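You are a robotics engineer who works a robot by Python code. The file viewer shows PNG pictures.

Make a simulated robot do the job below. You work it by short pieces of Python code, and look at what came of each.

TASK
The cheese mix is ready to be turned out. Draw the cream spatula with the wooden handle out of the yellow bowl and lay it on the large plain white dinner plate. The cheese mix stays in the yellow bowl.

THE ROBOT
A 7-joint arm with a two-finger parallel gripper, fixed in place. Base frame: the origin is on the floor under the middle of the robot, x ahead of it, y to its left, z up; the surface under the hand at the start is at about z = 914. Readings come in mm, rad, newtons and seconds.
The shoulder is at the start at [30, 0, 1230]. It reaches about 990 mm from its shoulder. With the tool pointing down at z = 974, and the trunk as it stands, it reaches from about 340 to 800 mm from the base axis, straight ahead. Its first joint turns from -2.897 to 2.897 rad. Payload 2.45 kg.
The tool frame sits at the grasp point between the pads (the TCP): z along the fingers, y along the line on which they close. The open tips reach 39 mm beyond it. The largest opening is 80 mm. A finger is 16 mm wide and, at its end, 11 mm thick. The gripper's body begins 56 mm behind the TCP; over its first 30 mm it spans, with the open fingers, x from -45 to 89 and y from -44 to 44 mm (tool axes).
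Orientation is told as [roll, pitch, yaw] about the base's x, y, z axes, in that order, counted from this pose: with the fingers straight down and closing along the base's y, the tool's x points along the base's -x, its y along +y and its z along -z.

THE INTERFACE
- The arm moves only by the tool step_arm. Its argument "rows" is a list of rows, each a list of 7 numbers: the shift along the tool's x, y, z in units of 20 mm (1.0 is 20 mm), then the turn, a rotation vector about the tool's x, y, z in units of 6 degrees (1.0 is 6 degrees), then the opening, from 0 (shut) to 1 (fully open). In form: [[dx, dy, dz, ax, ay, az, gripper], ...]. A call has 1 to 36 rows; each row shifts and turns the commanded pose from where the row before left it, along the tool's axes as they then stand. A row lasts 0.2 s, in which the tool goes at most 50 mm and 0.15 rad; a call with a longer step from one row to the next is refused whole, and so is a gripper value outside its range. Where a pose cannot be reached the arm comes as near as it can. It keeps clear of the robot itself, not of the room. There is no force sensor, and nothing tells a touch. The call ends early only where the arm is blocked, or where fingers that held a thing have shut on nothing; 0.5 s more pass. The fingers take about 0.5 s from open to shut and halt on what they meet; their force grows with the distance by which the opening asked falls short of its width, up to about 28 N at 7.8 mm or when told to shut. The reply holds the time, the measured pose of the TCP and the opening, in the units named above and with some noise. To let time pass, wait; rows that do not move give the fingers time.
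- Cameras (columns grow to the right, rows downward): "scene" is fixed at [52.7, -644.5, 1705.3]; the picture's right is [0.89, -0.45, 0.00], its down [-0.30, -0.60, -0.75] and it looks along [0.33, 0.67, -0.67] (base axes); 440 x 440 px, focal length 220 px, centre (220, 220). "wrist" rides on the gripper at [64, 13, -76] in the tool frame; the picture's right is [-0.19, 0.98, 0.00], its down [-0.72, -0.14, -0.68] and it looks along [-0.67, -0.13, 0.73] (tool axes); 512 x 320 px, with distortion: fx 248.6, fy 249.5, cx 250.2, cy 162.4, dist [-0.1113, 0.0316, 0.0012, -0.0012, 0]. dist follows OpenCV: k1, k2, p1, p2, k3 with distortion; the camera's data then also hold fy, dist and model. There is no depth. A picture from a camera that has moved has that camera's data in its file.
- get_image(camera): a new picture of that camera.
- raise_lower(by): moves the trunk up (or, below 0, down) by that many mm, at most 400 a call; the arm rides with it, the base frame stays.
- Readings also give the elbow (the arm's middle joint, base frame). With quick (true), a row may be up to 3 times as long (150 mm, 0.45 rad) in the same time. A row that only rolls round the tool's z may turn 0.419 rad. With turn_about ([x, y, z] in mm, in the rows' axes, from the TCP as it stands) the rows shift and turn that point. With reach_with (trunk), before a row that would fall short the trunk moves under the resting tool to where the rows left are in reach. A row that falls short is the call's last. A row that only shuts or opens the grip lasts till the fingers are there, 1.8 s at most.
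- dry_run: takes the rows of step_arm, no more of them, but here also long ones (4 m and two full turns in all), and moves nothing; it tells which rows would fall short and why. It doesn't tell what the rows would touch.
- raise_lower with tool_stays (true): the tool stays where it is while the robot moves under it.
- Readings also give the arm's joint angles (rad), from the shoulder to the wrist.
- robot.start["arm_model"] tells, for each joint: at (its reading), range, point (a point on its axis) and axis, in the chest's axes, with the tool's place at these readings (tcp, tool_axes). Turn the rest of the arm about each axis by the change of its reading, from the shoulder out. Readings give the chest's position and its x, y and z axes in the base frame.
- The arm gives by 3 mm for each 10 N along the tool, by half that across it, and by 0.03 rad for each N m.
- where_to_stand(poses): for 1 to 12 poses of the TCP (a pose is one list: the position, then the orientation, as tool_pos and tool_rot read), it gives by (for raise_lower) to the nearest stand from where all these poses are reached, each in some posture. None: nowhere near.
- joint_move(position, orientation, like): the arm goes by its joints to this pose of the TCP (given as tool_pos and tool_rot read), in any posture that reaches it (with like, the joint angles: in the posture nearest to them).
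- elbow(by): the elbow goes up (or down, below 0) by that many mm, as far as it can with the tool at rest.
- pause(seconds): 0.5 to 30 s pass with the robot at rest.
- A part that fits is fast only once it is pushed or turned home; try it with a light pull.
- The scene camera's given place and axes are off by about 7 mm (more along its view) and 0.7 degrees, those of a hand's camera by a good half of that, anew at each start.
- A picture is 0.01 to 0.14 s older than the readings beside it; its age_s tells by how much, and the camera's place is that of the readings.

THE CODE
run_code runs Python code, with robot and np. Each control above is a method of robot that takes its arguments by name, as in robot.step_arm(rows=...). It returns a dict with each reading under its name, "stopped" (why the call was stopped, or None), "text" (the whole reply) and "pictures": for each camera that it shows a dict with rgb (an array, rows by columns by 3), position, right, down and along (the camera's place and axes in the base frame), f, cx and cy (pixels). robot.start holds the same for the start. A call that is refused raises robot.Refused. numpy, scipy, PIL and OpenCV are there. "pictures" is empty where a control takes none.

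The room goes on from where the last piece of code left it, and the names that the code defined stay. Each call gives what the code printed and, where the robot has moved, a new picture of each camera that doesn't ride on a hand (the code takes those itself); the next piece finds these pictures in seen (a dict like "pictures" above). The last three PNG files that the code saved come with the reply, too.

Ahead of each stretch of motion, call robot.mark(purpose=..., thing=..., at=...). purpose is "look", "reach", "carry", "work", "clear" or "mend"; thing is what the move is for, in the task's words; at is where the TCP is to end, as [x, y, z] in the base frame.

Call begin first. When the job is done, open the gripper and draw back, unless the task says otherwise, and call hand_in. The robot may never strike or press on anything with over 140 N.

Request:
begin()

```text
The code runs in /workdir/runs/start0.
time_s: 0.0
tool_pos: [472.0, 199.9, 1286.0]
tool_rot: [0.001, 0.0, 0.001]
finger_gap: 79.9
joint angles: [-0.244, 0.232, 0.211, 1.791, -0.054, 1.124, 0.473]
elbow: [156.1, 42.7, 1616.1]
trunk travel left (down, up): [-258.0, 282.0]
chest position: [0.6, -0.7, 1228.9]
chest axes: [[1.0, 0.0004, -0.0003], [-0.0004, 1.0, -0.0001], [0.0003, 0.0001, 1.0]]
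at 0 s; pictures: scene
```

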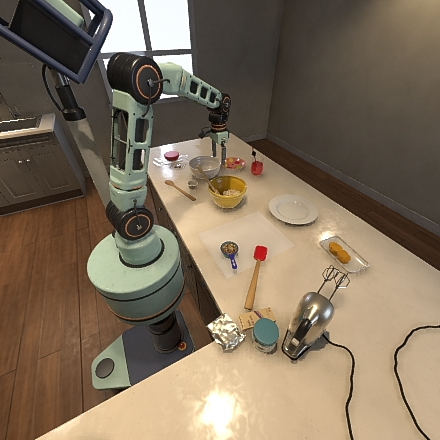

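```python
from PIL import Image
import cv2
print({k:v for k,v in robot.start.items() if k not in('pictures',)})
s=robot.get_image(camera='scene'); w=robot.get_image(camera='wrist')
S=s['pictures']['scene'];W=w['pictures']['wrist']
print({k:v for k,v in S.items() if k!='rgb'});print({k:v for k,v in W.items() if k!='rgb'})
Image.fromarray(S['rgb'][130:270,160:340]).resize((1080,840),Image.LANCZOS).save('s.png')
Image.fromarray(W['rgb']).resize((1536,960),Image.LANCZOS).save('w.png')
```

```text
{'stopped': None, 'text': 'time_s: 0.0\ntool_pos: [472.0, 199.9, 1286.0]\ntool_rot: [0.001, 0.0, 0.001]\nfinger_gap: 79.9\njoint angles: [-0.244, 0.232, 0.211, 1.791, -0.054, 1.124, 0.473]\nelbow: [156.1, 42.7, 1616.1]\ntrunk travel left (down, up): [-258.0, 282.0]\nchest position: [0.6, -0.7, 1228.9]\nchest axes: [[1.0, 0.0004, -0.0003], [-0.0004, 1.0, -0.0001], [0.0003, 0.0001, 1.0]]', 'time_s': 0.0, 'tool_pos': [472.0, 199.9, 1286.0], 'tool_rot': [0.001, 0.0, 0.001], 'finger_gap': 79.9, 'joint angles': [-0.244, 0.232, 0.211, 1.791, -0.054, 1.124, 0.473], 'elbow': [156.1, 42.7, 1616.1], 'trunk travel left (down, up)': [-258.0, 282.0], 'chest position': [0.6, -0.7, 1228.9], 'chest axes': [[1.0, 0.0004, -0.0003], [-0.0004, 1.0, -0.0001], [0.0003, 0.0001, 1.0]], 'arm_model': {'at': [-0.24417, 0.23178, 0.21101, 1.79071, -0.05341, 1.12452, 0.47246], 'range': [[-2.86234, 2.86234], [-1.46608, 2.05949], [-2.56563, 2.56563], [0.03491, 2.56563], [-2.86234, 2.86234], [-2.00713, 2.00713], [-3.00197, 3.00197]], 'point': [[29.7, -0.1, -172.8], [29.6, -0.1, 0.3], [56.7, 6.6, 118.7], [154.4, 39.5, 386.2], [266.8, 94.6, 370.2], [471.3, 199.2, 260.4], [471.3, 199.3, 190.4]], 'axis': [[0.0003, 0.0001, -1.0], [-0.2418, 0.9703, 0.0], [0.2225, 0.0555, 0.9733], [-0.4343, 0.8995, 0.0481], [0.8033, 0.4109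, -0.4312], [-0.4555, 0.8903, -0.0001], [0.0004, 0.0001, -1.0]], 'slides': [False, False, False, False, False, False, False], 'tcp': [471.4, 199.3, 56.7], 'tool_axes': [[-1.0, -0.0004, -0.0004], [-0.0004, 1.0, 0.0001], [0.0004, 0.0001, -1.0]]}}
{'position': array([  52.7, -644.5, 1705.3]), 'right': array([ 0.8938, -0.4485,  0.    ]), 'down': array([-0.2987, -0.5952, -0.746 ]), 'along': array([ 0.3346,  0.6667, -0.666 ]), 'f': 220.5, 'cx': 220.0, 'cy': 220.0, 'age_s': 0.107}
{'position': array([ 406.4,  213. , 1361.8]), 'right': array([ 0.1934,  0.9811, -0.001 ]), 'down': array([ 0.7182, -0.141 ,  0.6813]), 'along': array([ 0.6684, -0.1324, -0.732 ]), 'f': 248.6, 'cx': 250.2, 'cy': 162.4, 'fy': 249.5, 'dist': array([-0.1113,  0.0316,  0.0012, -0.0012,  0.    ]), 'model': 'radial', 'age_s': 0.114}
at 0 s; pictures: s.png, w.png
```

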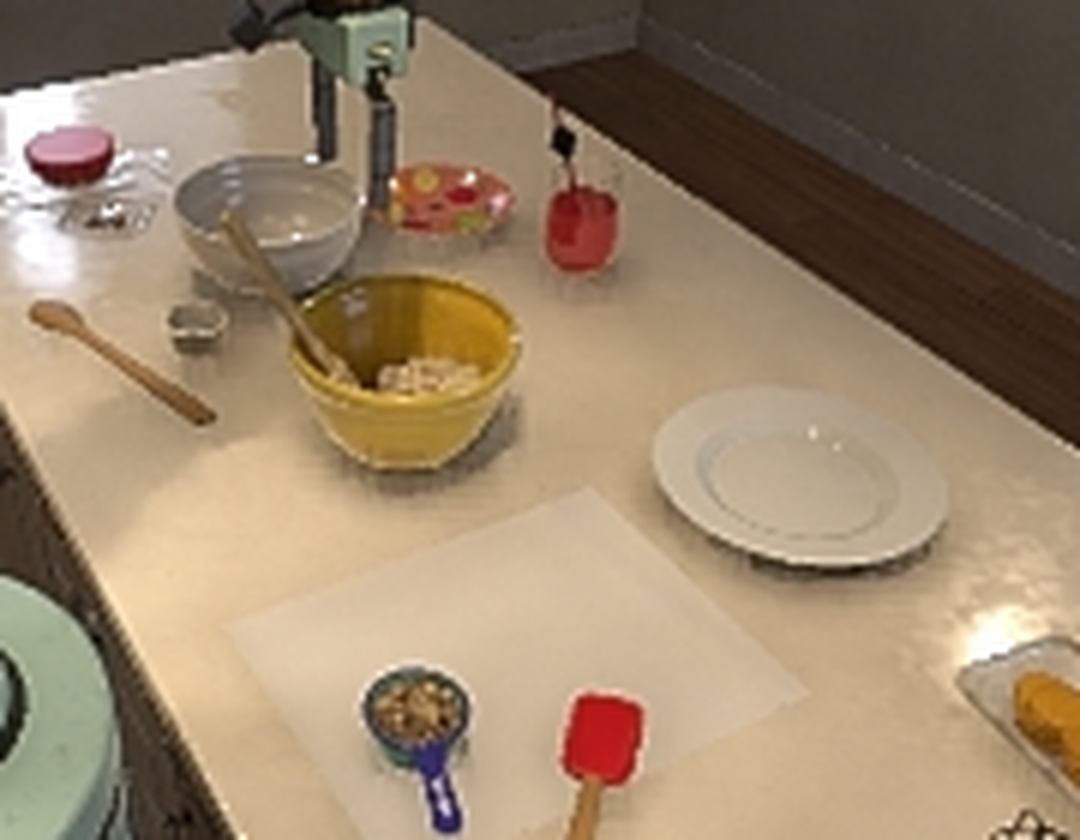

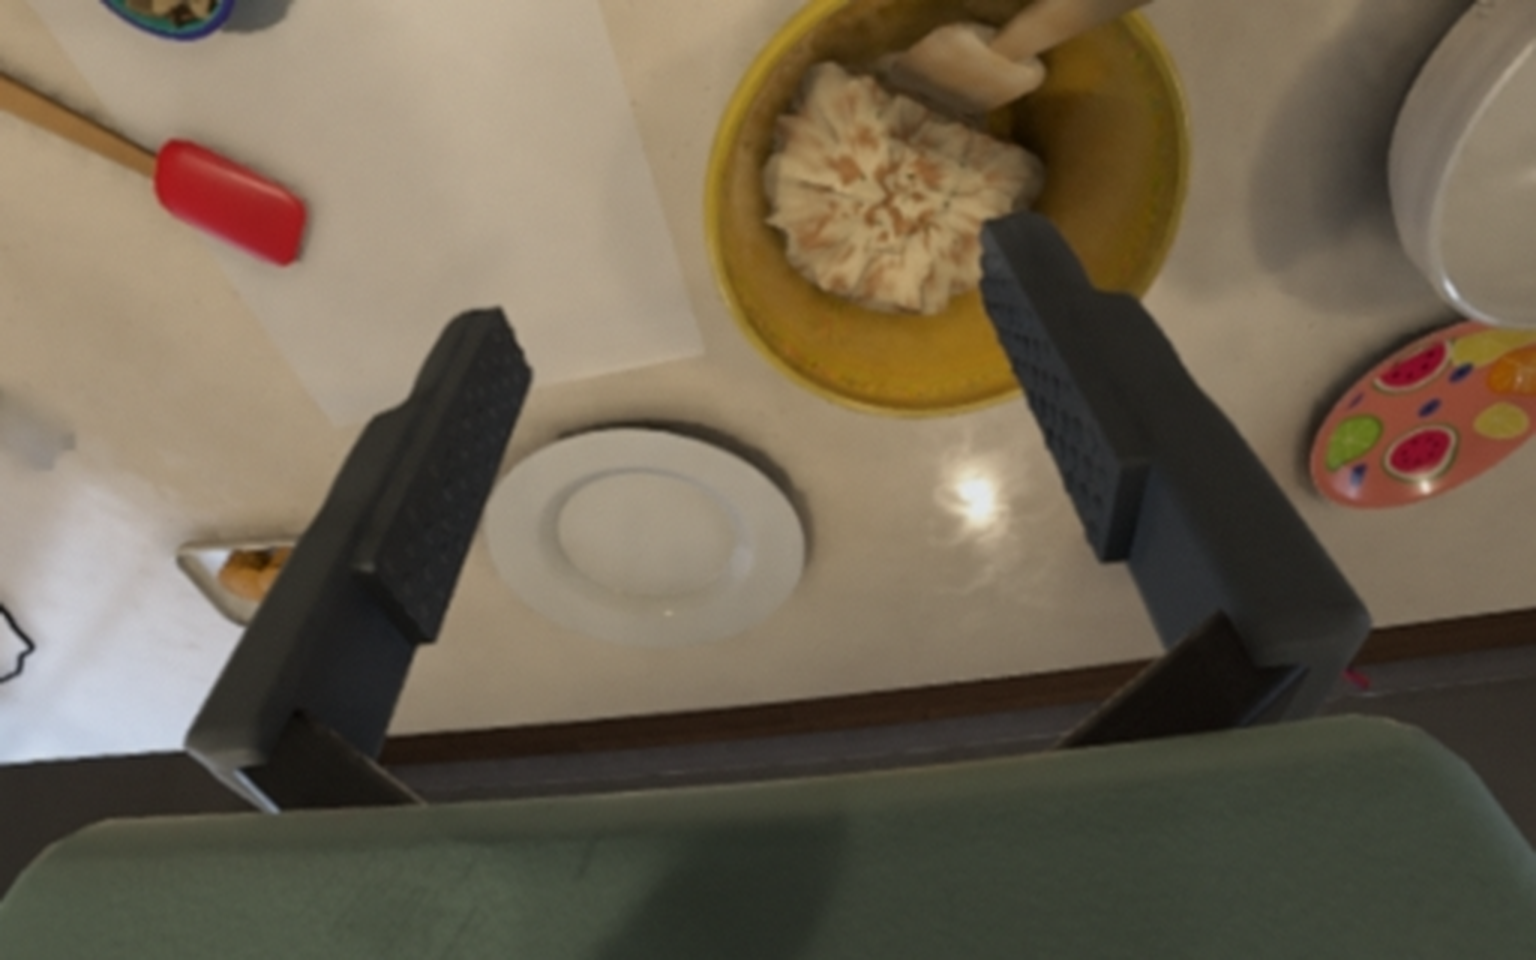

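```python
from scipy.spatial.transform import Rotation as Rot
from scipy.optimize import least_squares
from PIL import ImageDraw
def shot(cam,n=6):
    ps=[robot.get_image(camera=cam)['pictures'][cam] for i in range(n)]
    p=dict(ps[-1]); p['rgb']=np.mean([q['rgb'].astype(float) for q in ps],0).round().astype(np.uint8)
    for k in ('position','right','down','along'): p[k]=np.mean([q[k] for q in ps],0)
    return p
def KD(c):
    K=np.array([[c['f'],0,c['cx']],[0,c.get('fy',c['f']),c['cy']],[0,0,1.]]);D=np.array(c.get('dist',np.zeros(5)),float);return K,D
def ray(c,u,v):
    K,D=KD(c)
    x,y=cv2.undistortPointsIter(np.array([[[u,v]]],float),K,D,None,None,(3,100,1e-9))[0,0]
    d=x*c['right']+y*c['down']+c['along'];return np.array(c['position']),d/np.linalg.norm(d)
def proj(c,P):
    K,D=KD(c);P=np.atleast_2d(P).astype(float)-c['position']
    Q=np.stack([P@c['right'],P@c['down'],P@c['along']],1)
    return cv2.projectPoints(Q,np.zeros(3),np.zeros(3),K,D)[0][:,0]
def onz(c,u,v,z):
    o,d=ray(c,u,v);return o+d*(z-o[2])/d[2]
def tri(*obs):
    A=np.zeros((3,3));b=np.zeros(3);rs=[]
    for c,u,v in obs:
        o,d=ray(c,u,v);M=np.eye(3)-np.outer(d,d);A+=M;b+=M@o;rs.append((M,o))
    p=np.linalg.solve(A,b);return p.round(1),[round(float(np.linalg.norm(M@(p-o))),1) for M,o in rs]
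def crop(c,x0,y0,x1,y1,k,name,pts=None,grid=10,gain=1):
    im=Image.fromarray(np.clip(c['rgb'][y0:y1,x0:x1]*float(gain),0,255).astype(np.uint8)).resize(((x1-x0)*k,(y1-y0)*k),Image.BICUBIC)
    d=ImageDraw.Draw(im)
    for x in range((x0//grid+1)*grid,x1,grid):
        X=(x-x0+.5)*k;d.line([X,0,X,8],fill='cyan');d.text((X+2,8),str(x),fill='cyan')
    for y in range((y0//grid+1)*grid,y1,grid):
        Y=(y-y0+.5)*k;d.line([0,Y,8,Y],fill='cyan');d.text((10,Y-5),str(y),fill='cyan')
    if pts is not None:
        for u,v in proj(c,pts):
            X=(u-x0+.5)*k;Y=(v-y0+.5)*k;d.ellipse([X-2,Y-2,X+2,Y+2],fill='lime')
    im.save(name)
S0=shot('scene',10);W0=shot('wrist',8)
crop(S0,185,155,255,215,15,'s.png')
crop(W0,230,0,410,145,7,'w.png',gain=1.4)
crop(S0,260,185,330,235,15,'s2.png')
```

```text
at 0 s; pictures: s.png, w.png, s2.png
```

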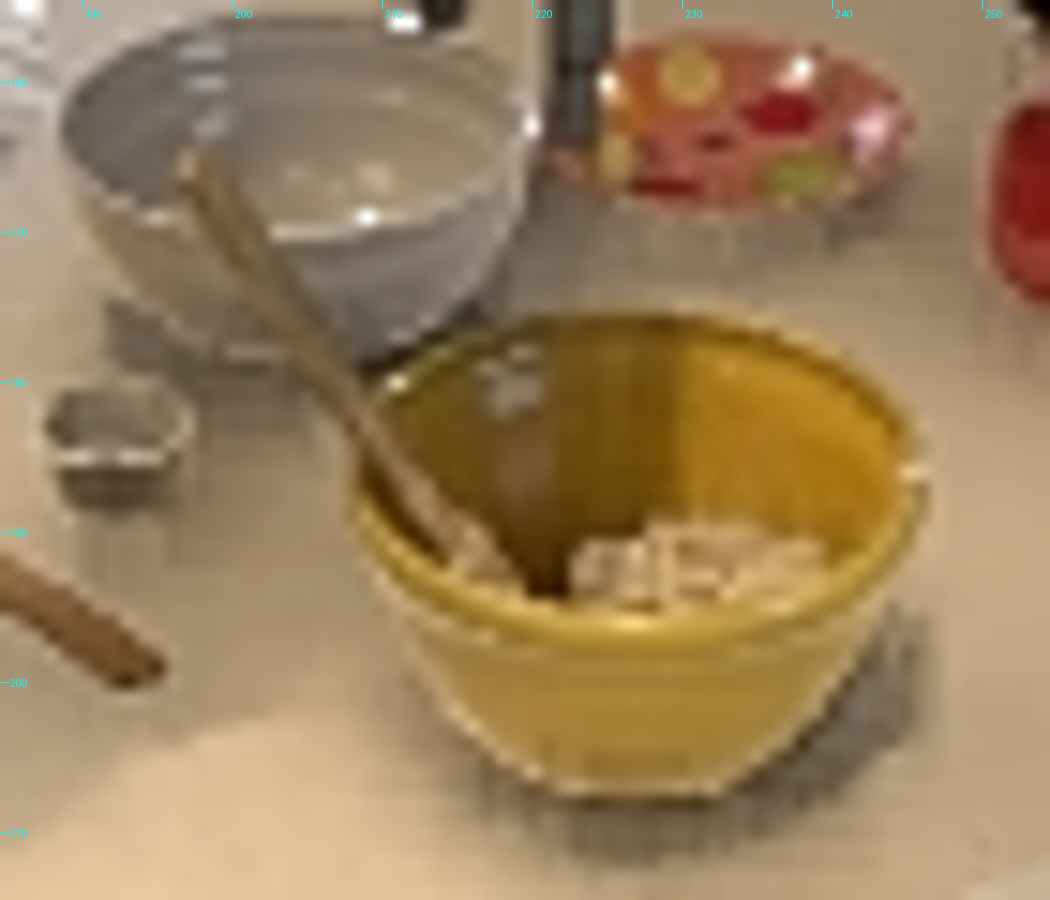

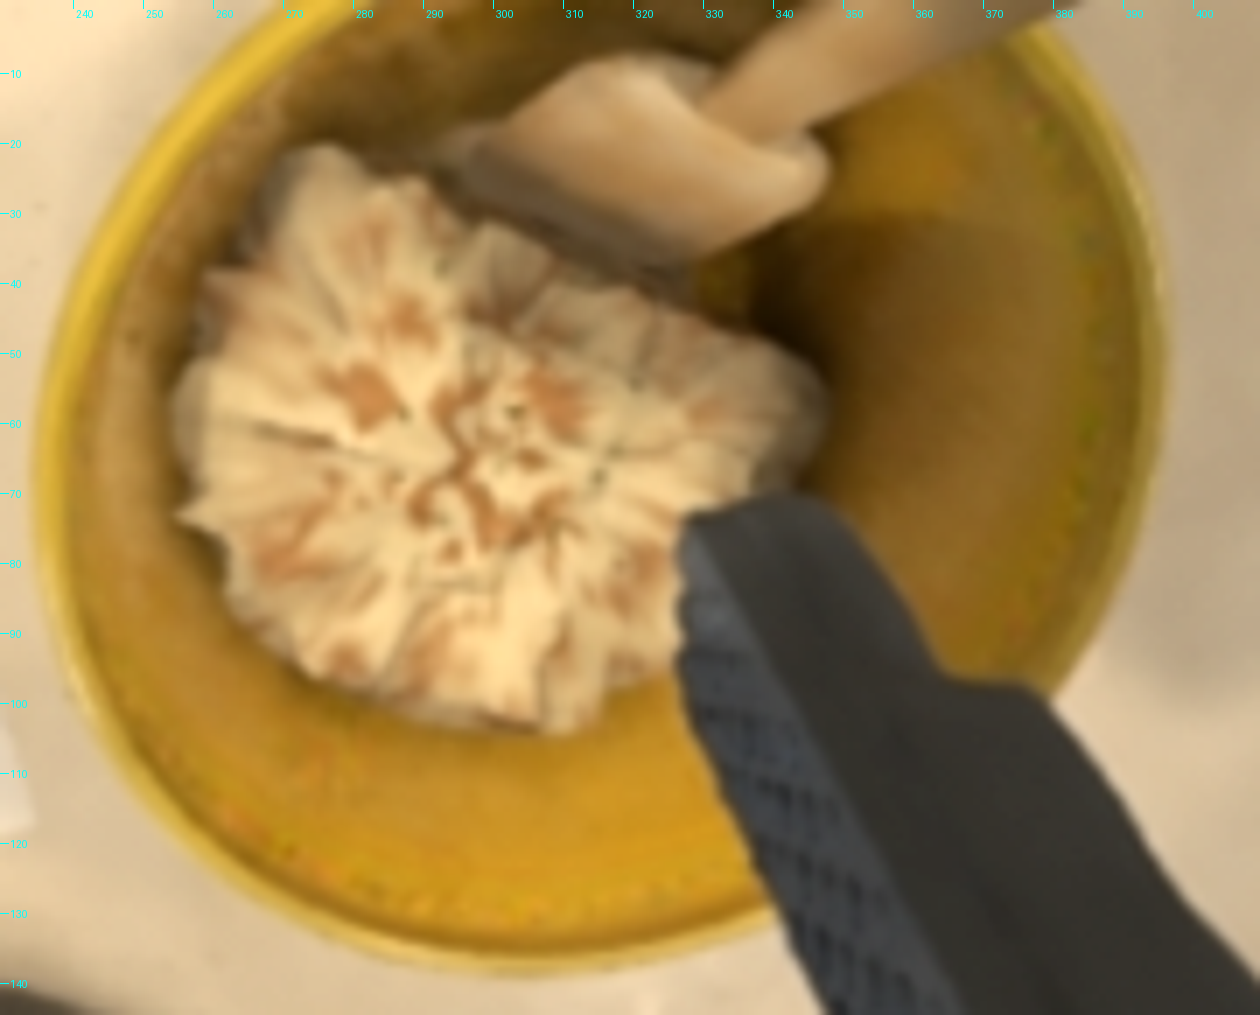

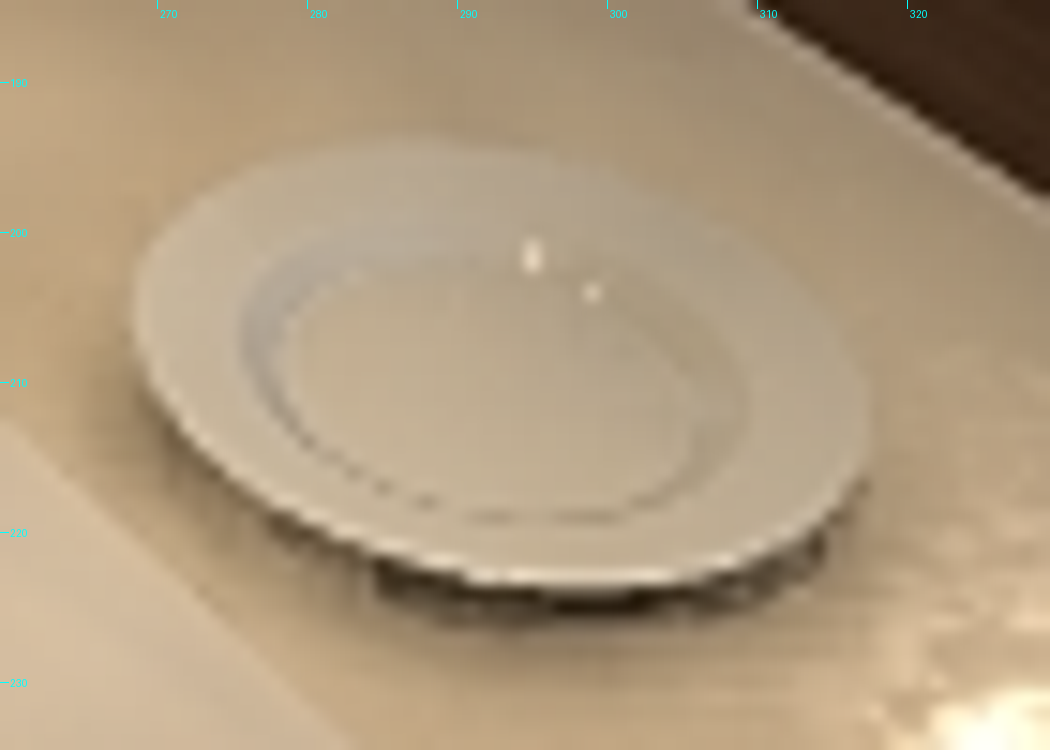

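```python
def cp(x0,y0,k): return lambda X,Y:(x0+X/k-.5,y0+Y/k-.5)
a=cp(185,155,15);b=cp(230,0,7);c2=cp(260,185,15);w3=cp(0,0,3)
def fitcirc(obs,x0,zfix=None):
    def res(p):
        z=p[2] if zfix is None else zfix
        return [np.linalg.norm(onz(c,u,v,z)[:2]-p[:2])-p[3] for c,u,v in obs]
    r=least_squares(res,x0);return r.x.round(1),np.round(r.fun,1)
ob=[(S0,*a(*q)) for q in [(347,490),(640,305),(930,480),(640,648),(450,345),(830,355),(440,598),(840,600)]]+[(W0,*b(*q)) for q in [(33,480),(290,0),(120,190),(100,740),(300,920),(540,975),(770,925),(1060,690),(1168,360),(1120,130)]]
print('bowl',fitcirc(ob,[500,250,1030,110]))
op=[(S0,*c2(*q)) for q in [(132,310),(420,138),(872,420),(600,590),(240,480),(720,225),(200,195),(800,540)]]+[(W0,*w3(*q)) for q in [(486,530),(630,428),(806,548),(665,646),(540,448),(750,465),(770,615),(540,612)]]
print('plate',fitcirc(op,[750,0,930,130]))
print('paper corner',tri((S0,160+588/6-.5,130+487/6-.5),(W0,*w3(703,353))))
print('paper corner2',tri((S0,160+808/6-.5,130+692/6-.5),(W0,*w3(338,428))))
print('red',tri((S0,160+604/6-.5,130+738/6-.5),(W0,*w3(230,202))))
print('neck',tri((S0,*a(455,535)),(W0,*b(735,118))))
# handle line
def plane(c,p,q):
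    o,d1=ray(c,*p);o,d2=ray(c,*q);n=np.cross(d1,d2);return o,n/np.linalg.norm(n)
o,n=plane(W0,b(735,118),b(945,0))
for q in [(192,155),(300,340),(455,535)]:
    so,sd=ray(S0,*a(*q));t=((o-so)@n)/(sd@n);print(so+t*sd)
for q in [(600,65),(830,170),(450,140),(700,265)]:
    print(q,[onz(W0,*b(*q),z).round() for z in (930,960,1000)])
```

```text
bowl (array([ 561. ,  275.2, 1027.6,  112.9]), array([-1.2,  2.3, -6.7,  3.9, -0.4, -5.7,  1.4, -2.4,  0.4, -1.1, -0.6,
        1.1,  1.8,  3.9,  3.8,  2. , -0.8, -1.6]))
plate (array([846.6,  34.3, 939. , 133.4]), array([ 0.8, -0.1, -1.4,  0.7,  0.9, -4.8, -0.2,  0.3, -0.2, -0.8,  1.7,
        1.4, -0.7, -2.1,  3.1,  1.6]))
paper corner (array([678. , 123.9, 914.4]), [2.3, 2.3])
paper corner2 (array([ 686.2, -172.3,  916.5]), [0.6, 0.6])
red (array([ 509.1, -141.2,  919.8]), [2.3, 2.3])
neck (array([500. , 311.1, 992.6]), [0.7, 0.7])
[ 426.12212999  369.65864689 1141.18442079]
[ 458.24965183  356.29191421 1064.51938692]
[500.2840523  313.36508928 990.99286696]
(600, 65) [array([501., 297., 930.]), array([494., 292., 960.]), array([ 485.,  284., 1000.])]
(830, 170) [array([531., 350., 930.]), array([523., 340., 960.]), array([ 511.,  327., 1000.])]
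(450, 140) [array([511., 263., 930.]), array([503., 259., 960.]), array([ 494.,  255., 1000.])]
(700, 265) [array([548., 319., 930.]), array([538., 312., 960.]), array([ 525.,  302., 1000.])]
at 0 s; pictures: none, as the robot has not moved
```

```python
R0=np.diag([-1.,1,-1])
def Rof(r): return Rot.from_euler('xyz',r).as_matrix()@R0
def rpy(R): return Rot.from_matrix(R@R0.T).as_euler('xyz')
def ori(yaw,tilt):
    # tilt>0: fingers point toward the tool's own +x side (toward the robot at yaw 0)
    return Rot.from_euler('z',yaw,degrees=True).as_matrix()@Rot.from_euler('y',tilt,degrees=True).as_matrix()@R0
last=robot.start
def cur(): return np.array(last['tool_pos'],float),Rof(last['tool_rot'])
def torows(p,R,poses):
    rows=[]
    for q,Q,g in poses:
        d=R.T@(q-p)/20;a=Rot.from_matrix(R.T@Q).as_rotvec(degrees=True)/6
        rows.append([*map(float,d),*map(float,a),float(g)]);p,R=q,Q
    return rows
def slerp(R,Q,s): return R@Rot.from_rotvec(Rot.from_matrix(R.T@Q).as_rotvec()*s).as_matrix()
def ease(n): return [(1-np.cos(np.pi*(i+1)/n))/2 for i in range(n)]
def line(q,Q,g0,g1,n):
    p,R=cur();return [(p+(q-p)*s,slerp(R,Q,s),g0+(g1-g0)*s) for s in ease(n)]
def go(poses):
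    global last
    last=robot.step_arm(rows=torows(*cur(),poses));print(last['text']);return last
Rg=ori(-32,17);G=np.array([445,349,1100.]);print(Rg.round(2))
T=G-28*Rg[:,2];Pre=T-80*Rg[:,2]
Rf=ori(0,-35);Tf=np.array([700,34,947.])-28*Rf[:,2]
print(robot.where_to_stand(poses=[[*map(float,p),*map(float,rpy(R))] for p,R in [(Pre,Rg),(T,Rg),(T+[-30,20,140],Rg),(Tf,Rf)]])['text'])
ps=line(Pre,Rg,1,1,9)
print(robot.dry_run(rows=torows(*cur(),ps+[(T,Rg,1),(T+[-30,20,140],Rg,1),(Tf+[0,0,200],Rf,1),(Tf,Rf,1)]))['text'])
```

```text
[[-0.81  0.53 -0.25]
 [ 0.51  0.85  0.15]
 [ 0.29  0.   -0.96]]
by: 0.0
every row is in reach
at 0 s; pictures: scene
```

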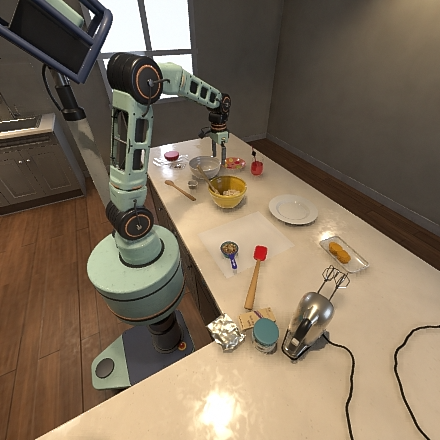

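```python
robot.mark(purpose='reach',thing='cream spatula with the wooden handle',at=[float(v) for v in T])
go(ps)
W1=shot('wrist',8);S1=shot('scene',8)
crop(W1,0,0,512,320,3,'w.png',pts=[[500,311,992.6],G,[423,364,1142]],grid=20,gain=1.2)
crop(S1,175,120,255,215,10,'s.png')
```

```text
time_s: 2.5
tool_pos: [471.3, 330.7, 1202.2]
tool_rot: [-0.002, 0.293, -0.563]
finger_gap: 79.9
joint angles: [-0.401, 0.531, 0.206, 1.602, 0.178, 1.148, 1.063]
elbow: [247.6, 102.0, 1561.8]
joints allow a turn about the tool's z of: [2.269, -5.061]
trunk travel left (down, up): [-258.0, 282.0]
chest position: [0.4, -0.8, 1229.0]
chest axes: [[1.0, -0.0015, -0.0001], [0.0015, 1.0, 0.0], [0.0001, 0.0, 1.0]]
at 2 s; pictures: scene, w.png, s.png
```

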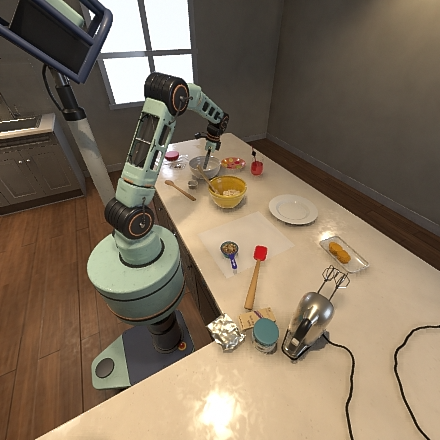

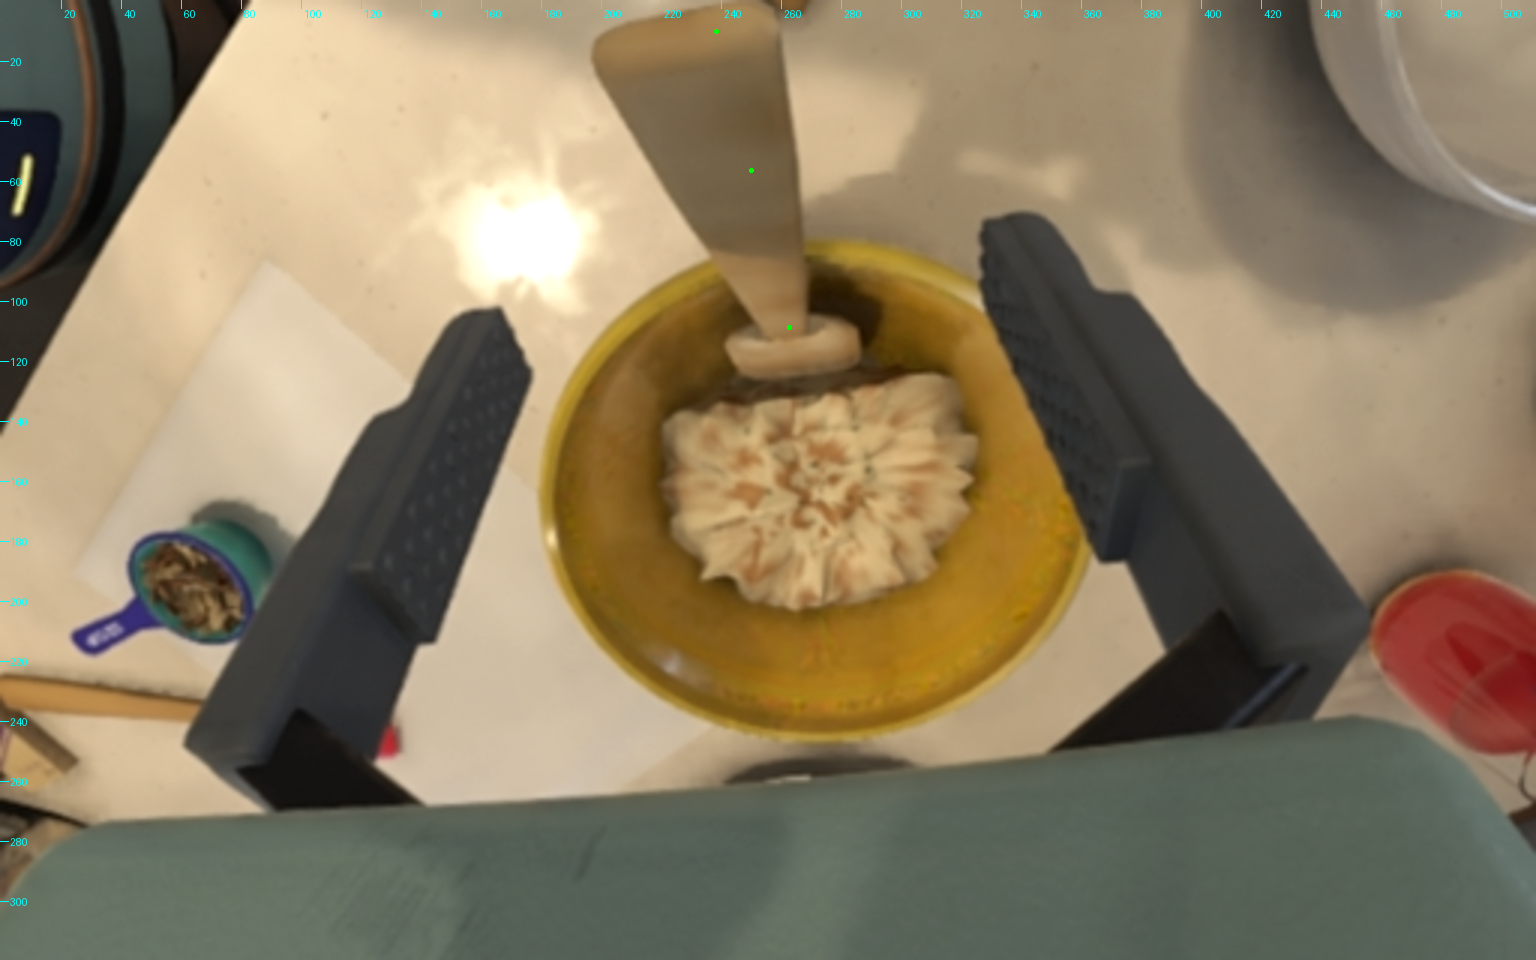

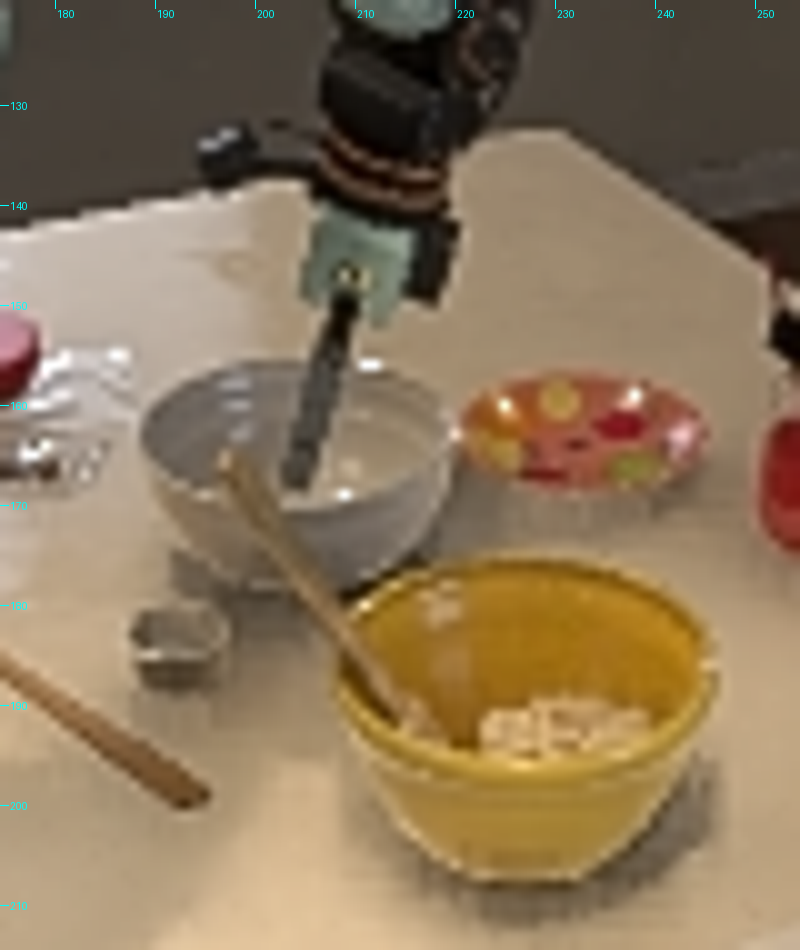

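```python
s1=cp(175,120,10)
E,e=tri((W1,*w3(688,36)),(S0,*a(192,160)));print('end',E,e)
print('neck',tri((W1,*w3(785,337)),(W0,*b(735,125))),tri((W1,*w3(785,337)),(W0,*b(735,125)),(S0,*a(455,535))))
print('shoulders',tri((W1,*w3(727,348)),(W0,*b(600,65))),tri((W1,*w3(859,330)),(W0,*b(830,165))))
ob1=[(W1,*w3(*q)) for q in [(540,510),(600,340),(700,262),(850,240),(970,282),(1060,620),(930,718),(810,744),(650,700),(570,610)]]
print(fitcirc(ob[8:]+ob1,[560,275,1030,110]))
p,R=cur()
print('end in tool',R.T@(E-p))
for q in [(592,58),(779,22)]:
    x=onz(W1,*w3(*q),E[2]);print(x,R.T@(x-p))
# finger geometry in tool frame
def ony(c,u,v,y,p,R):
    o,d=ray(c,u,v);o=R.T@(o-p);d=R.T@d;return (o+d*(y-o[1])/d[1]).round(1)
for q in [(500,308),(532,375),(375,570),(435,641)]: print(ony(W1,*w3(*q),-40,p,R))
for q in [(984,222),(981,290),(1118,462),(1100,561)]: print(ony(W1,*w3(*q),40,p,R))
crop(S1,175,120,255,215,10,'s.png',pts=[p+R@[0,y,39] for y in(-45,45)]+[E,[500,311,992.6],W1['position']])
crop(W1,190,0,330,150,7,'w.png',gain=1.5)
```

```text
end [ 421.3  359.4 1145.3] [0.9, 0.9]
neck (array([ 499.9,  308.6, 1001.1]), [0.2, 0.2]) (array([500.2, 308.9, 995.2]), [1.7, 1.6, 2.1])
shoulders (array([488.4, 285.5, 990.3]), [1.0, 1.0]) (array([517.4, 331.4, 987.2]), [3.4, 3.4])
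(array([ 557.5,  272.4, 1042. ,  109.1]), array([-0.1,  0.7,  0.4, -1. , -1.8, -0.4, -0.3, -0.6, -1.3, -0.8, -1.7,
       -1.2,  1.4,  1.6,  0.3,  1.6, -0.6,  1.8,  2.9, -0.9]))
end in tool [38.71178239 -2.27367329 71.11630132]
[ 410.81708014  344.59571617 1145.3       ] [ 39.6342556  -20.38744008  71.43082383]
[ 429.89290445  373.17900078 1145.3       ] [38.79560007 13.96491631 71.10911051]
[ 11.7 -40.   35.2]
[ -2.6 -40.   35.7]
[ 11.3 -40.  -23. ]
[ -2.9 -40.  -22.6]
[13.2 40.  31.4]
[ 0.5 40.  33.4]
[ 12.8  40.  -23.9]
[ -1.7  40.  -24. ]
at 2 s; pictures: s.png, w.png
```

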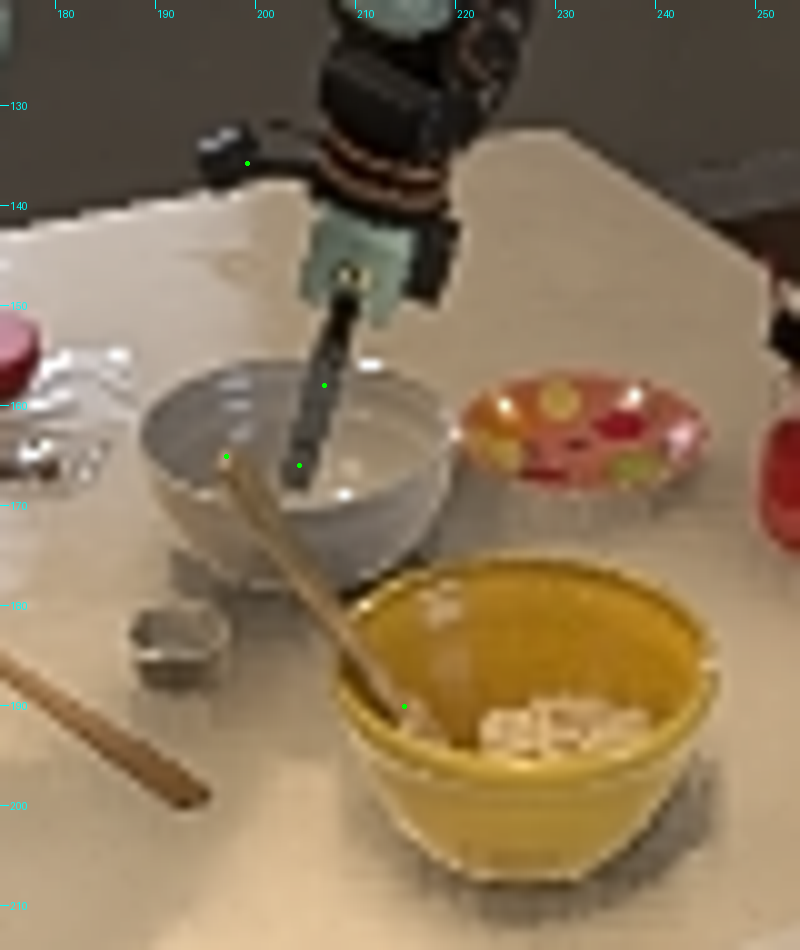

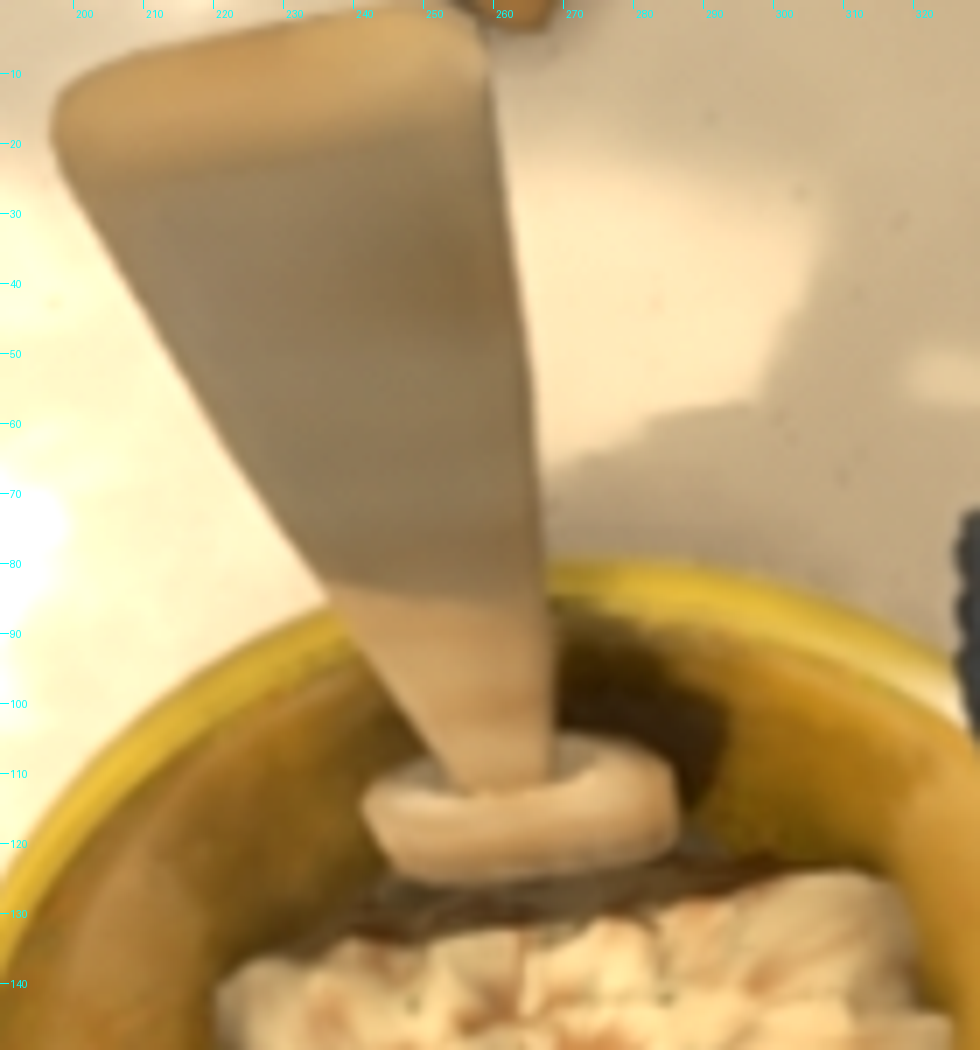

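```python
E=np.array([420.8,359.1,1145.]);N=np.array([497.5,310.3,997.]);h=(E-N)/np.linalg.norm(E-N)
G=E-48*h;Rg=ori(-32.6,17);T=G-26*Rg[:,2];print(G,T,Rg.T@h)
robot.mark(purpose='reach',thing='cream spatula with the wooden handle',at=[float(v) for v in T])
go(line(T,Rg,1,0.58,7)+[(T,Rg,0.0)])
W2=shot('wrist',6);S2=shot('scene',6);pg,Rgm=cur()
crop(W2,0,0,512,320,3,'w.png',pts=[N,G,E],grid=20,gain=1.2)
crop(S2,175,120,255,215,10,'s.png')
```

```text
[ 441.99634435  345.61392954 1104.09962238] [ 448.40038468  341.51837489 1128.96354603] [ 0.74964953 -0.00122081 -0.66183388]
time_s: 5.1
tool_pos: [448.4, 343.1, 1129.2]
tool_rot: [0.0, 0.297, -0.566]
finger_gap: 31.5
joint angles: [-0.431, 0.597, 0.209, 1.716, 0.19, 0.963, 1.059]
elbow: [259.5, 118.9, 1540.9]
joints allow a turn about the tool's z of: [2.618, -5.061]
trunk travel left (down, up): [-258.0, 282.0]
chest position: [0.8, -1.1, 1229.1]
chest axes: [[1.0, 0.001, -0.0005], [-0.001, 1.0, 0.0], [0.0005, 0.0, 1.0]]
at 5 s; pictures: scene, w.png, s.png
```

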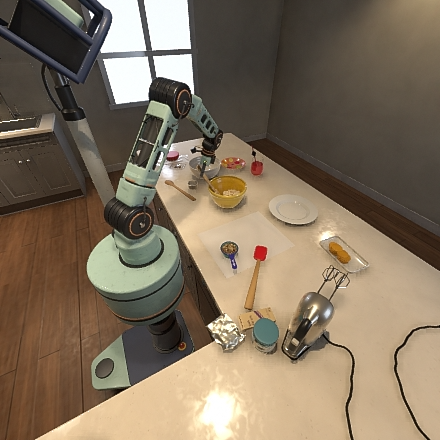

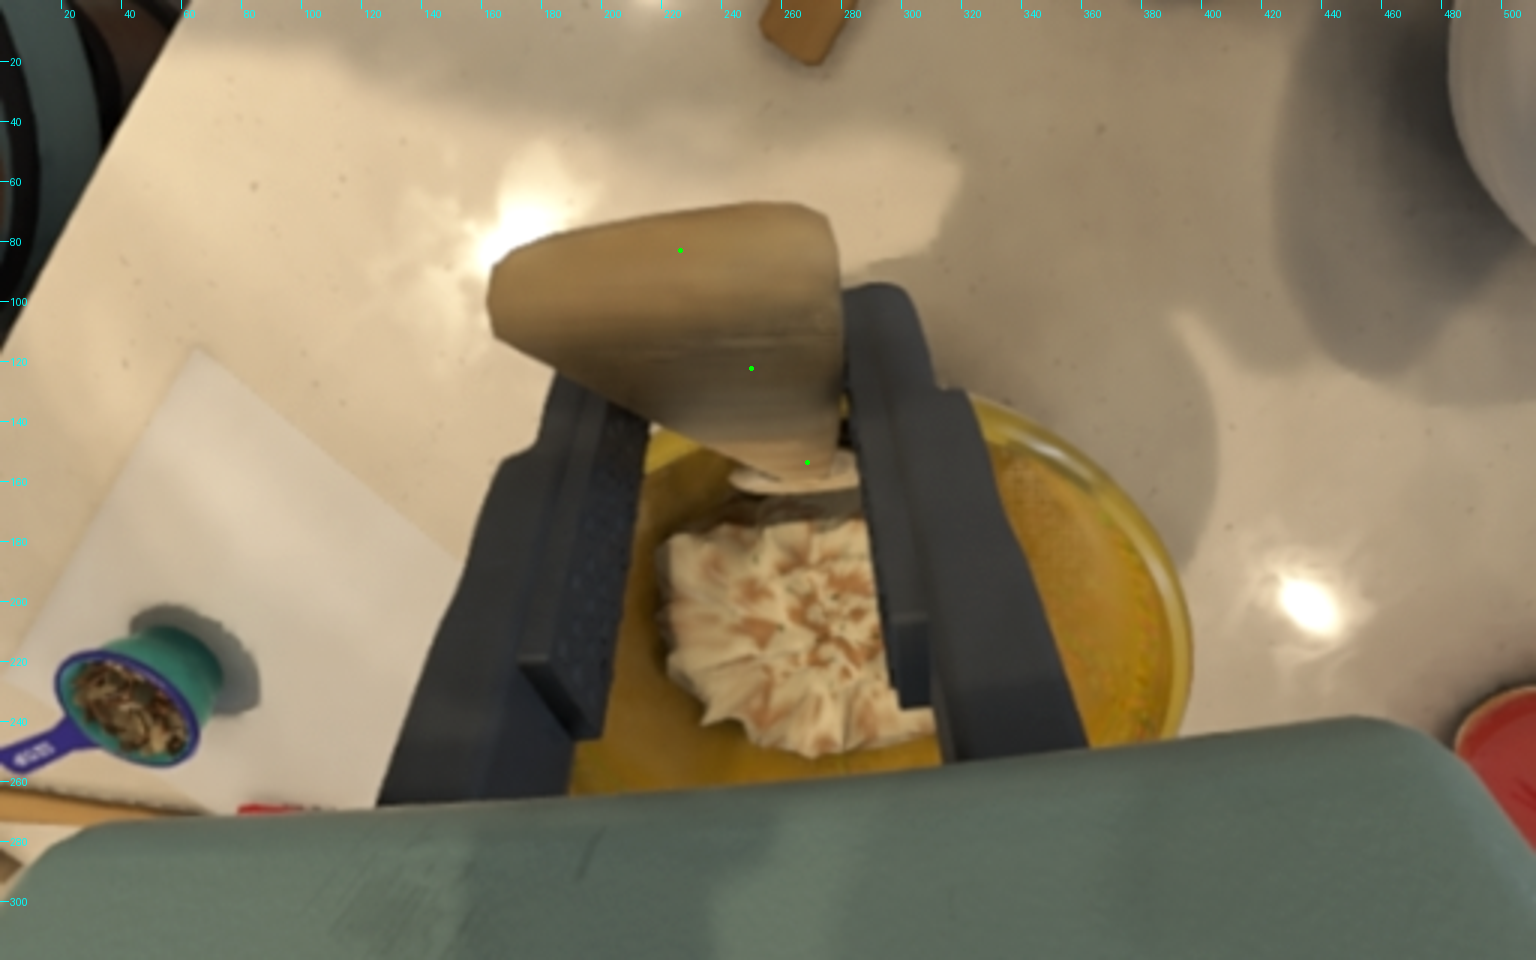

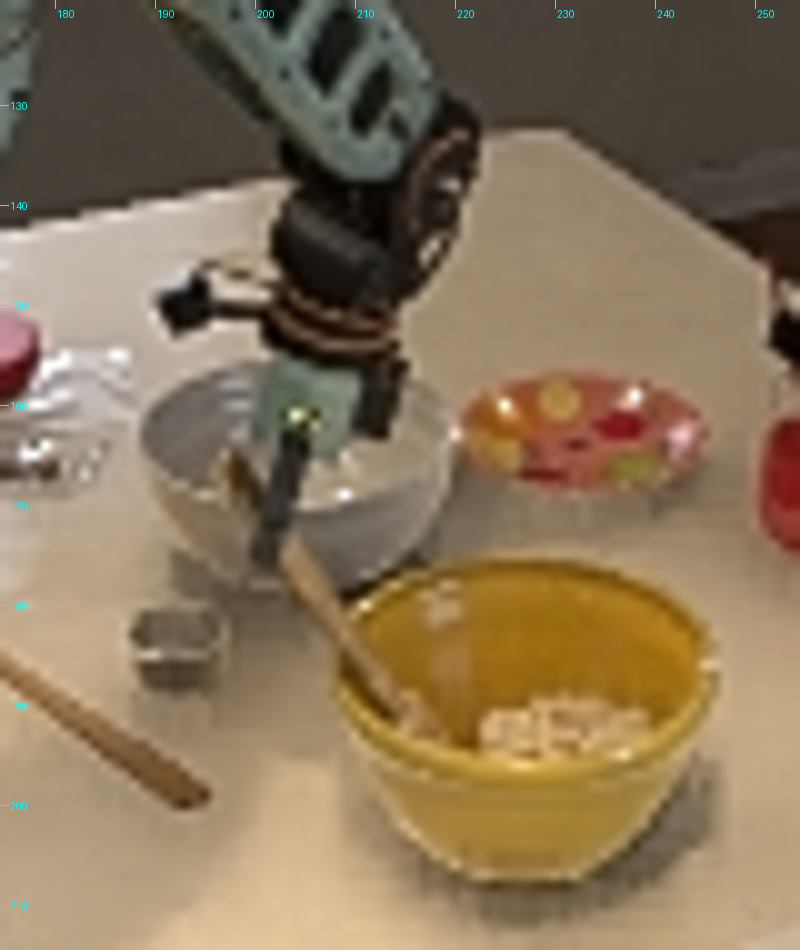

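```python
p,R=cur();out=np.array([h[0],h[1],0]);out/=np.linalg.norm(out)
def draw(s):
    z=155*s;return p+[0,0,z]+out*np.interp(z,[0,40,80,120,155],[0,17,31,38,38])
ps=[(draw(s),R,0.) for s in ease(12)]
robot.mark(purpose='carry',thing='cream spatula with the wooden handle',at=[float(v) for v in ps[-1][0]])
go(ps)
W3=shot('wrist',6);S3=shot('scene',8);p3,R3=cur()
crop(W3,0,0,512,320,3,'w.png',grid=20,gain=1.2)
Et=Rgm.T@(E-pg);Nt=Rgm.T@(N-pg);ht=Rgm.T@h;Bt=Nt-85*ht
crop(S3,165,115,255,215,10,'s.png',pts=[p3+R3@x for x in (Et,Nt,Bt)])
```

```text
time_s: 8.1
tool_pos: [418.1, 363.6, 1284.4]
tool_rot: [0.0, 0.297, -0.566]
finger_gap: 31.5
joint angles: [-0.476, 0.391, 0.227, 1.592, 0.206, 1.267, 1.187]
elbow: [197.6, 93.7, 1590.9]
joints allow a turn about the tool's z of: [1.92, -5.236]
trunk travel left (down, up): [-258.0, 282.0]
chest position: [0.2, 0.8, 1230.6]
chest axes: [[1.0, 0.0001, -0.0003], [-0.0001, 1.0, -0.0001], [0.0003, 0.0001, 1.0]]
at 8 s; pictures: scene, w.png, s.png
```

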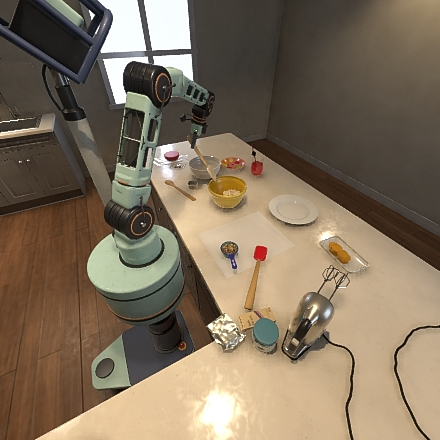

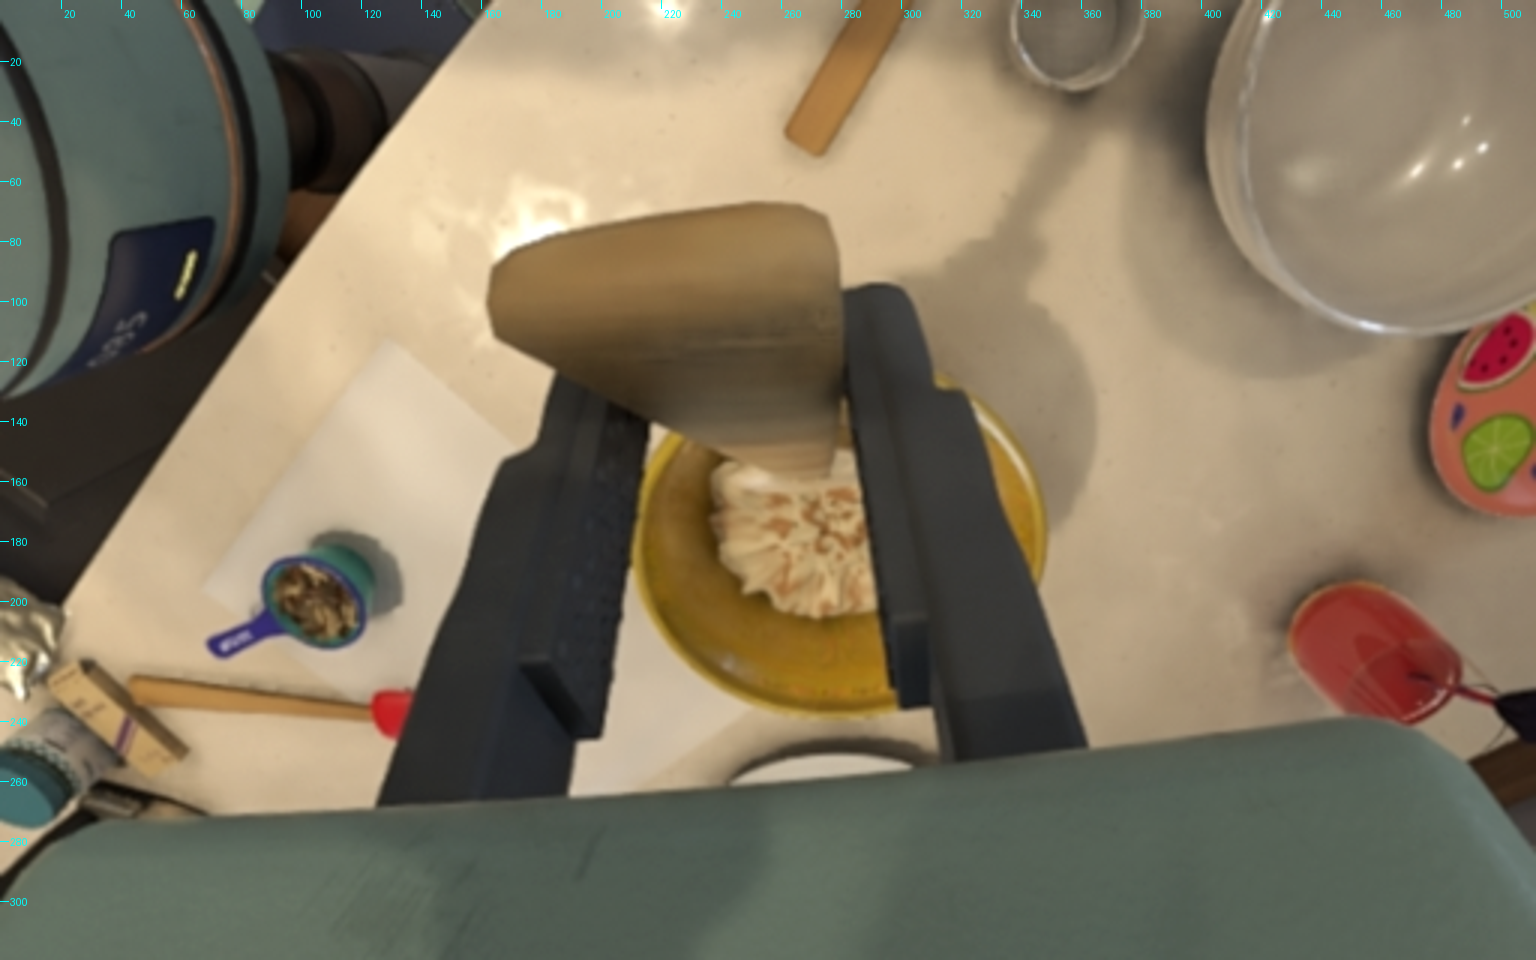

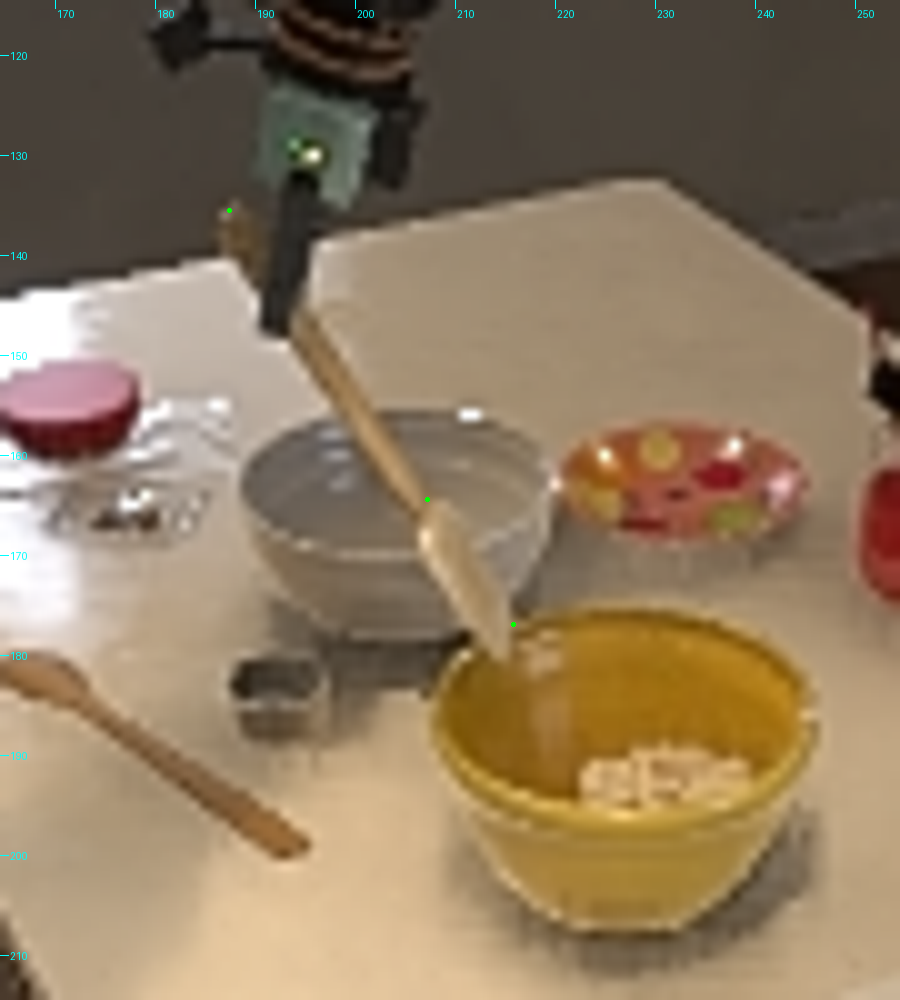

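```python
PC=np.array([846.6,34.3])
yawf=-5;Rf=ori(yawf,-35);u=np.array([-np.cos(np.radians(yawf)),-np.sin(np.radians(yawf))])
Gf=np.array([*(PC+148*u),946.]);Tf=Gf-26*Rf[:,2];Th=Tf+[0,0,35]
p,R=cur()
c1=p+(Th-p)*[.4,.4,0.05];c2_=Th+[0,0,130]
def bez(s): return (1-s)**3*p+3*s*(1-s)**2*c1+3*s*s*(1-s)*c2_+s**3*Th
ps=[(bez(s),slerp(R,Rf,min(1,s/0.9)),0.) for s in ease(20)]
for q,Q,g in ps[::2]+ps[-1:]:
    pts=[q+Q@x for x in (Bt,Nt,Et,np.array([89,13,-60]))]
    print(q.round(),[(int(np.linalg.norm(x[:2]-[557.5,272.4])),int(x[2])) for x in pts])
print(np.abs(torows(p,R,ps)).max(0).round(2))
print(robot.dry_run(rows=torows(p,R,ps+[(Tf,Rf,0.)]))['text'])
```

```text
[ 420.  361. 1284.] [(58, 1080), (103, 1152), (195, 1299), (232, 1367)]
[ 436.  342. 1281.] [(25, 1082), (74, 1152), (173, 1295), (212, 1360)]
[ 468.  305. 1271.] [(38, 1083), (20, 1148), (129, 1281), (173, 1343)]
[ 513.  251. 1248.] [(126, 1078), (69, 1136), (77, 1254), (122, 1310)]
[ 565.  189. 1210.] [(224, 1066), (160, 1114), (76, 1211), (89, 1259)]
[ 615.  130. 1161.] [(314, 1047), (245, 1083), (135, 1156), (111, 1194)]
[ 653.   86. 1108.] [(378, 1025), (308, 1049), (191, 1098), (156, 1124)]
[ 675.   60. 1060.] [(413, 1004), (342, 1018), (226, 1045), (188, 1062)]
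[ 683.   50. 1024.] [(425, 979), (354, 988), (239, 1008), (200, 1021)]
[ 684.   49. 1005.] [(427, 960), (357, 969), (241, 989), (202, 1002)]
[ 684.   48. 1002.] [(427, 957), (357, 967), (241, 986), (202, 1000)]
[1.83 1.07 1.61 0.06 0.74 0.41 0.  ]
every row is in reach
at 8 s; pictures: scene
```

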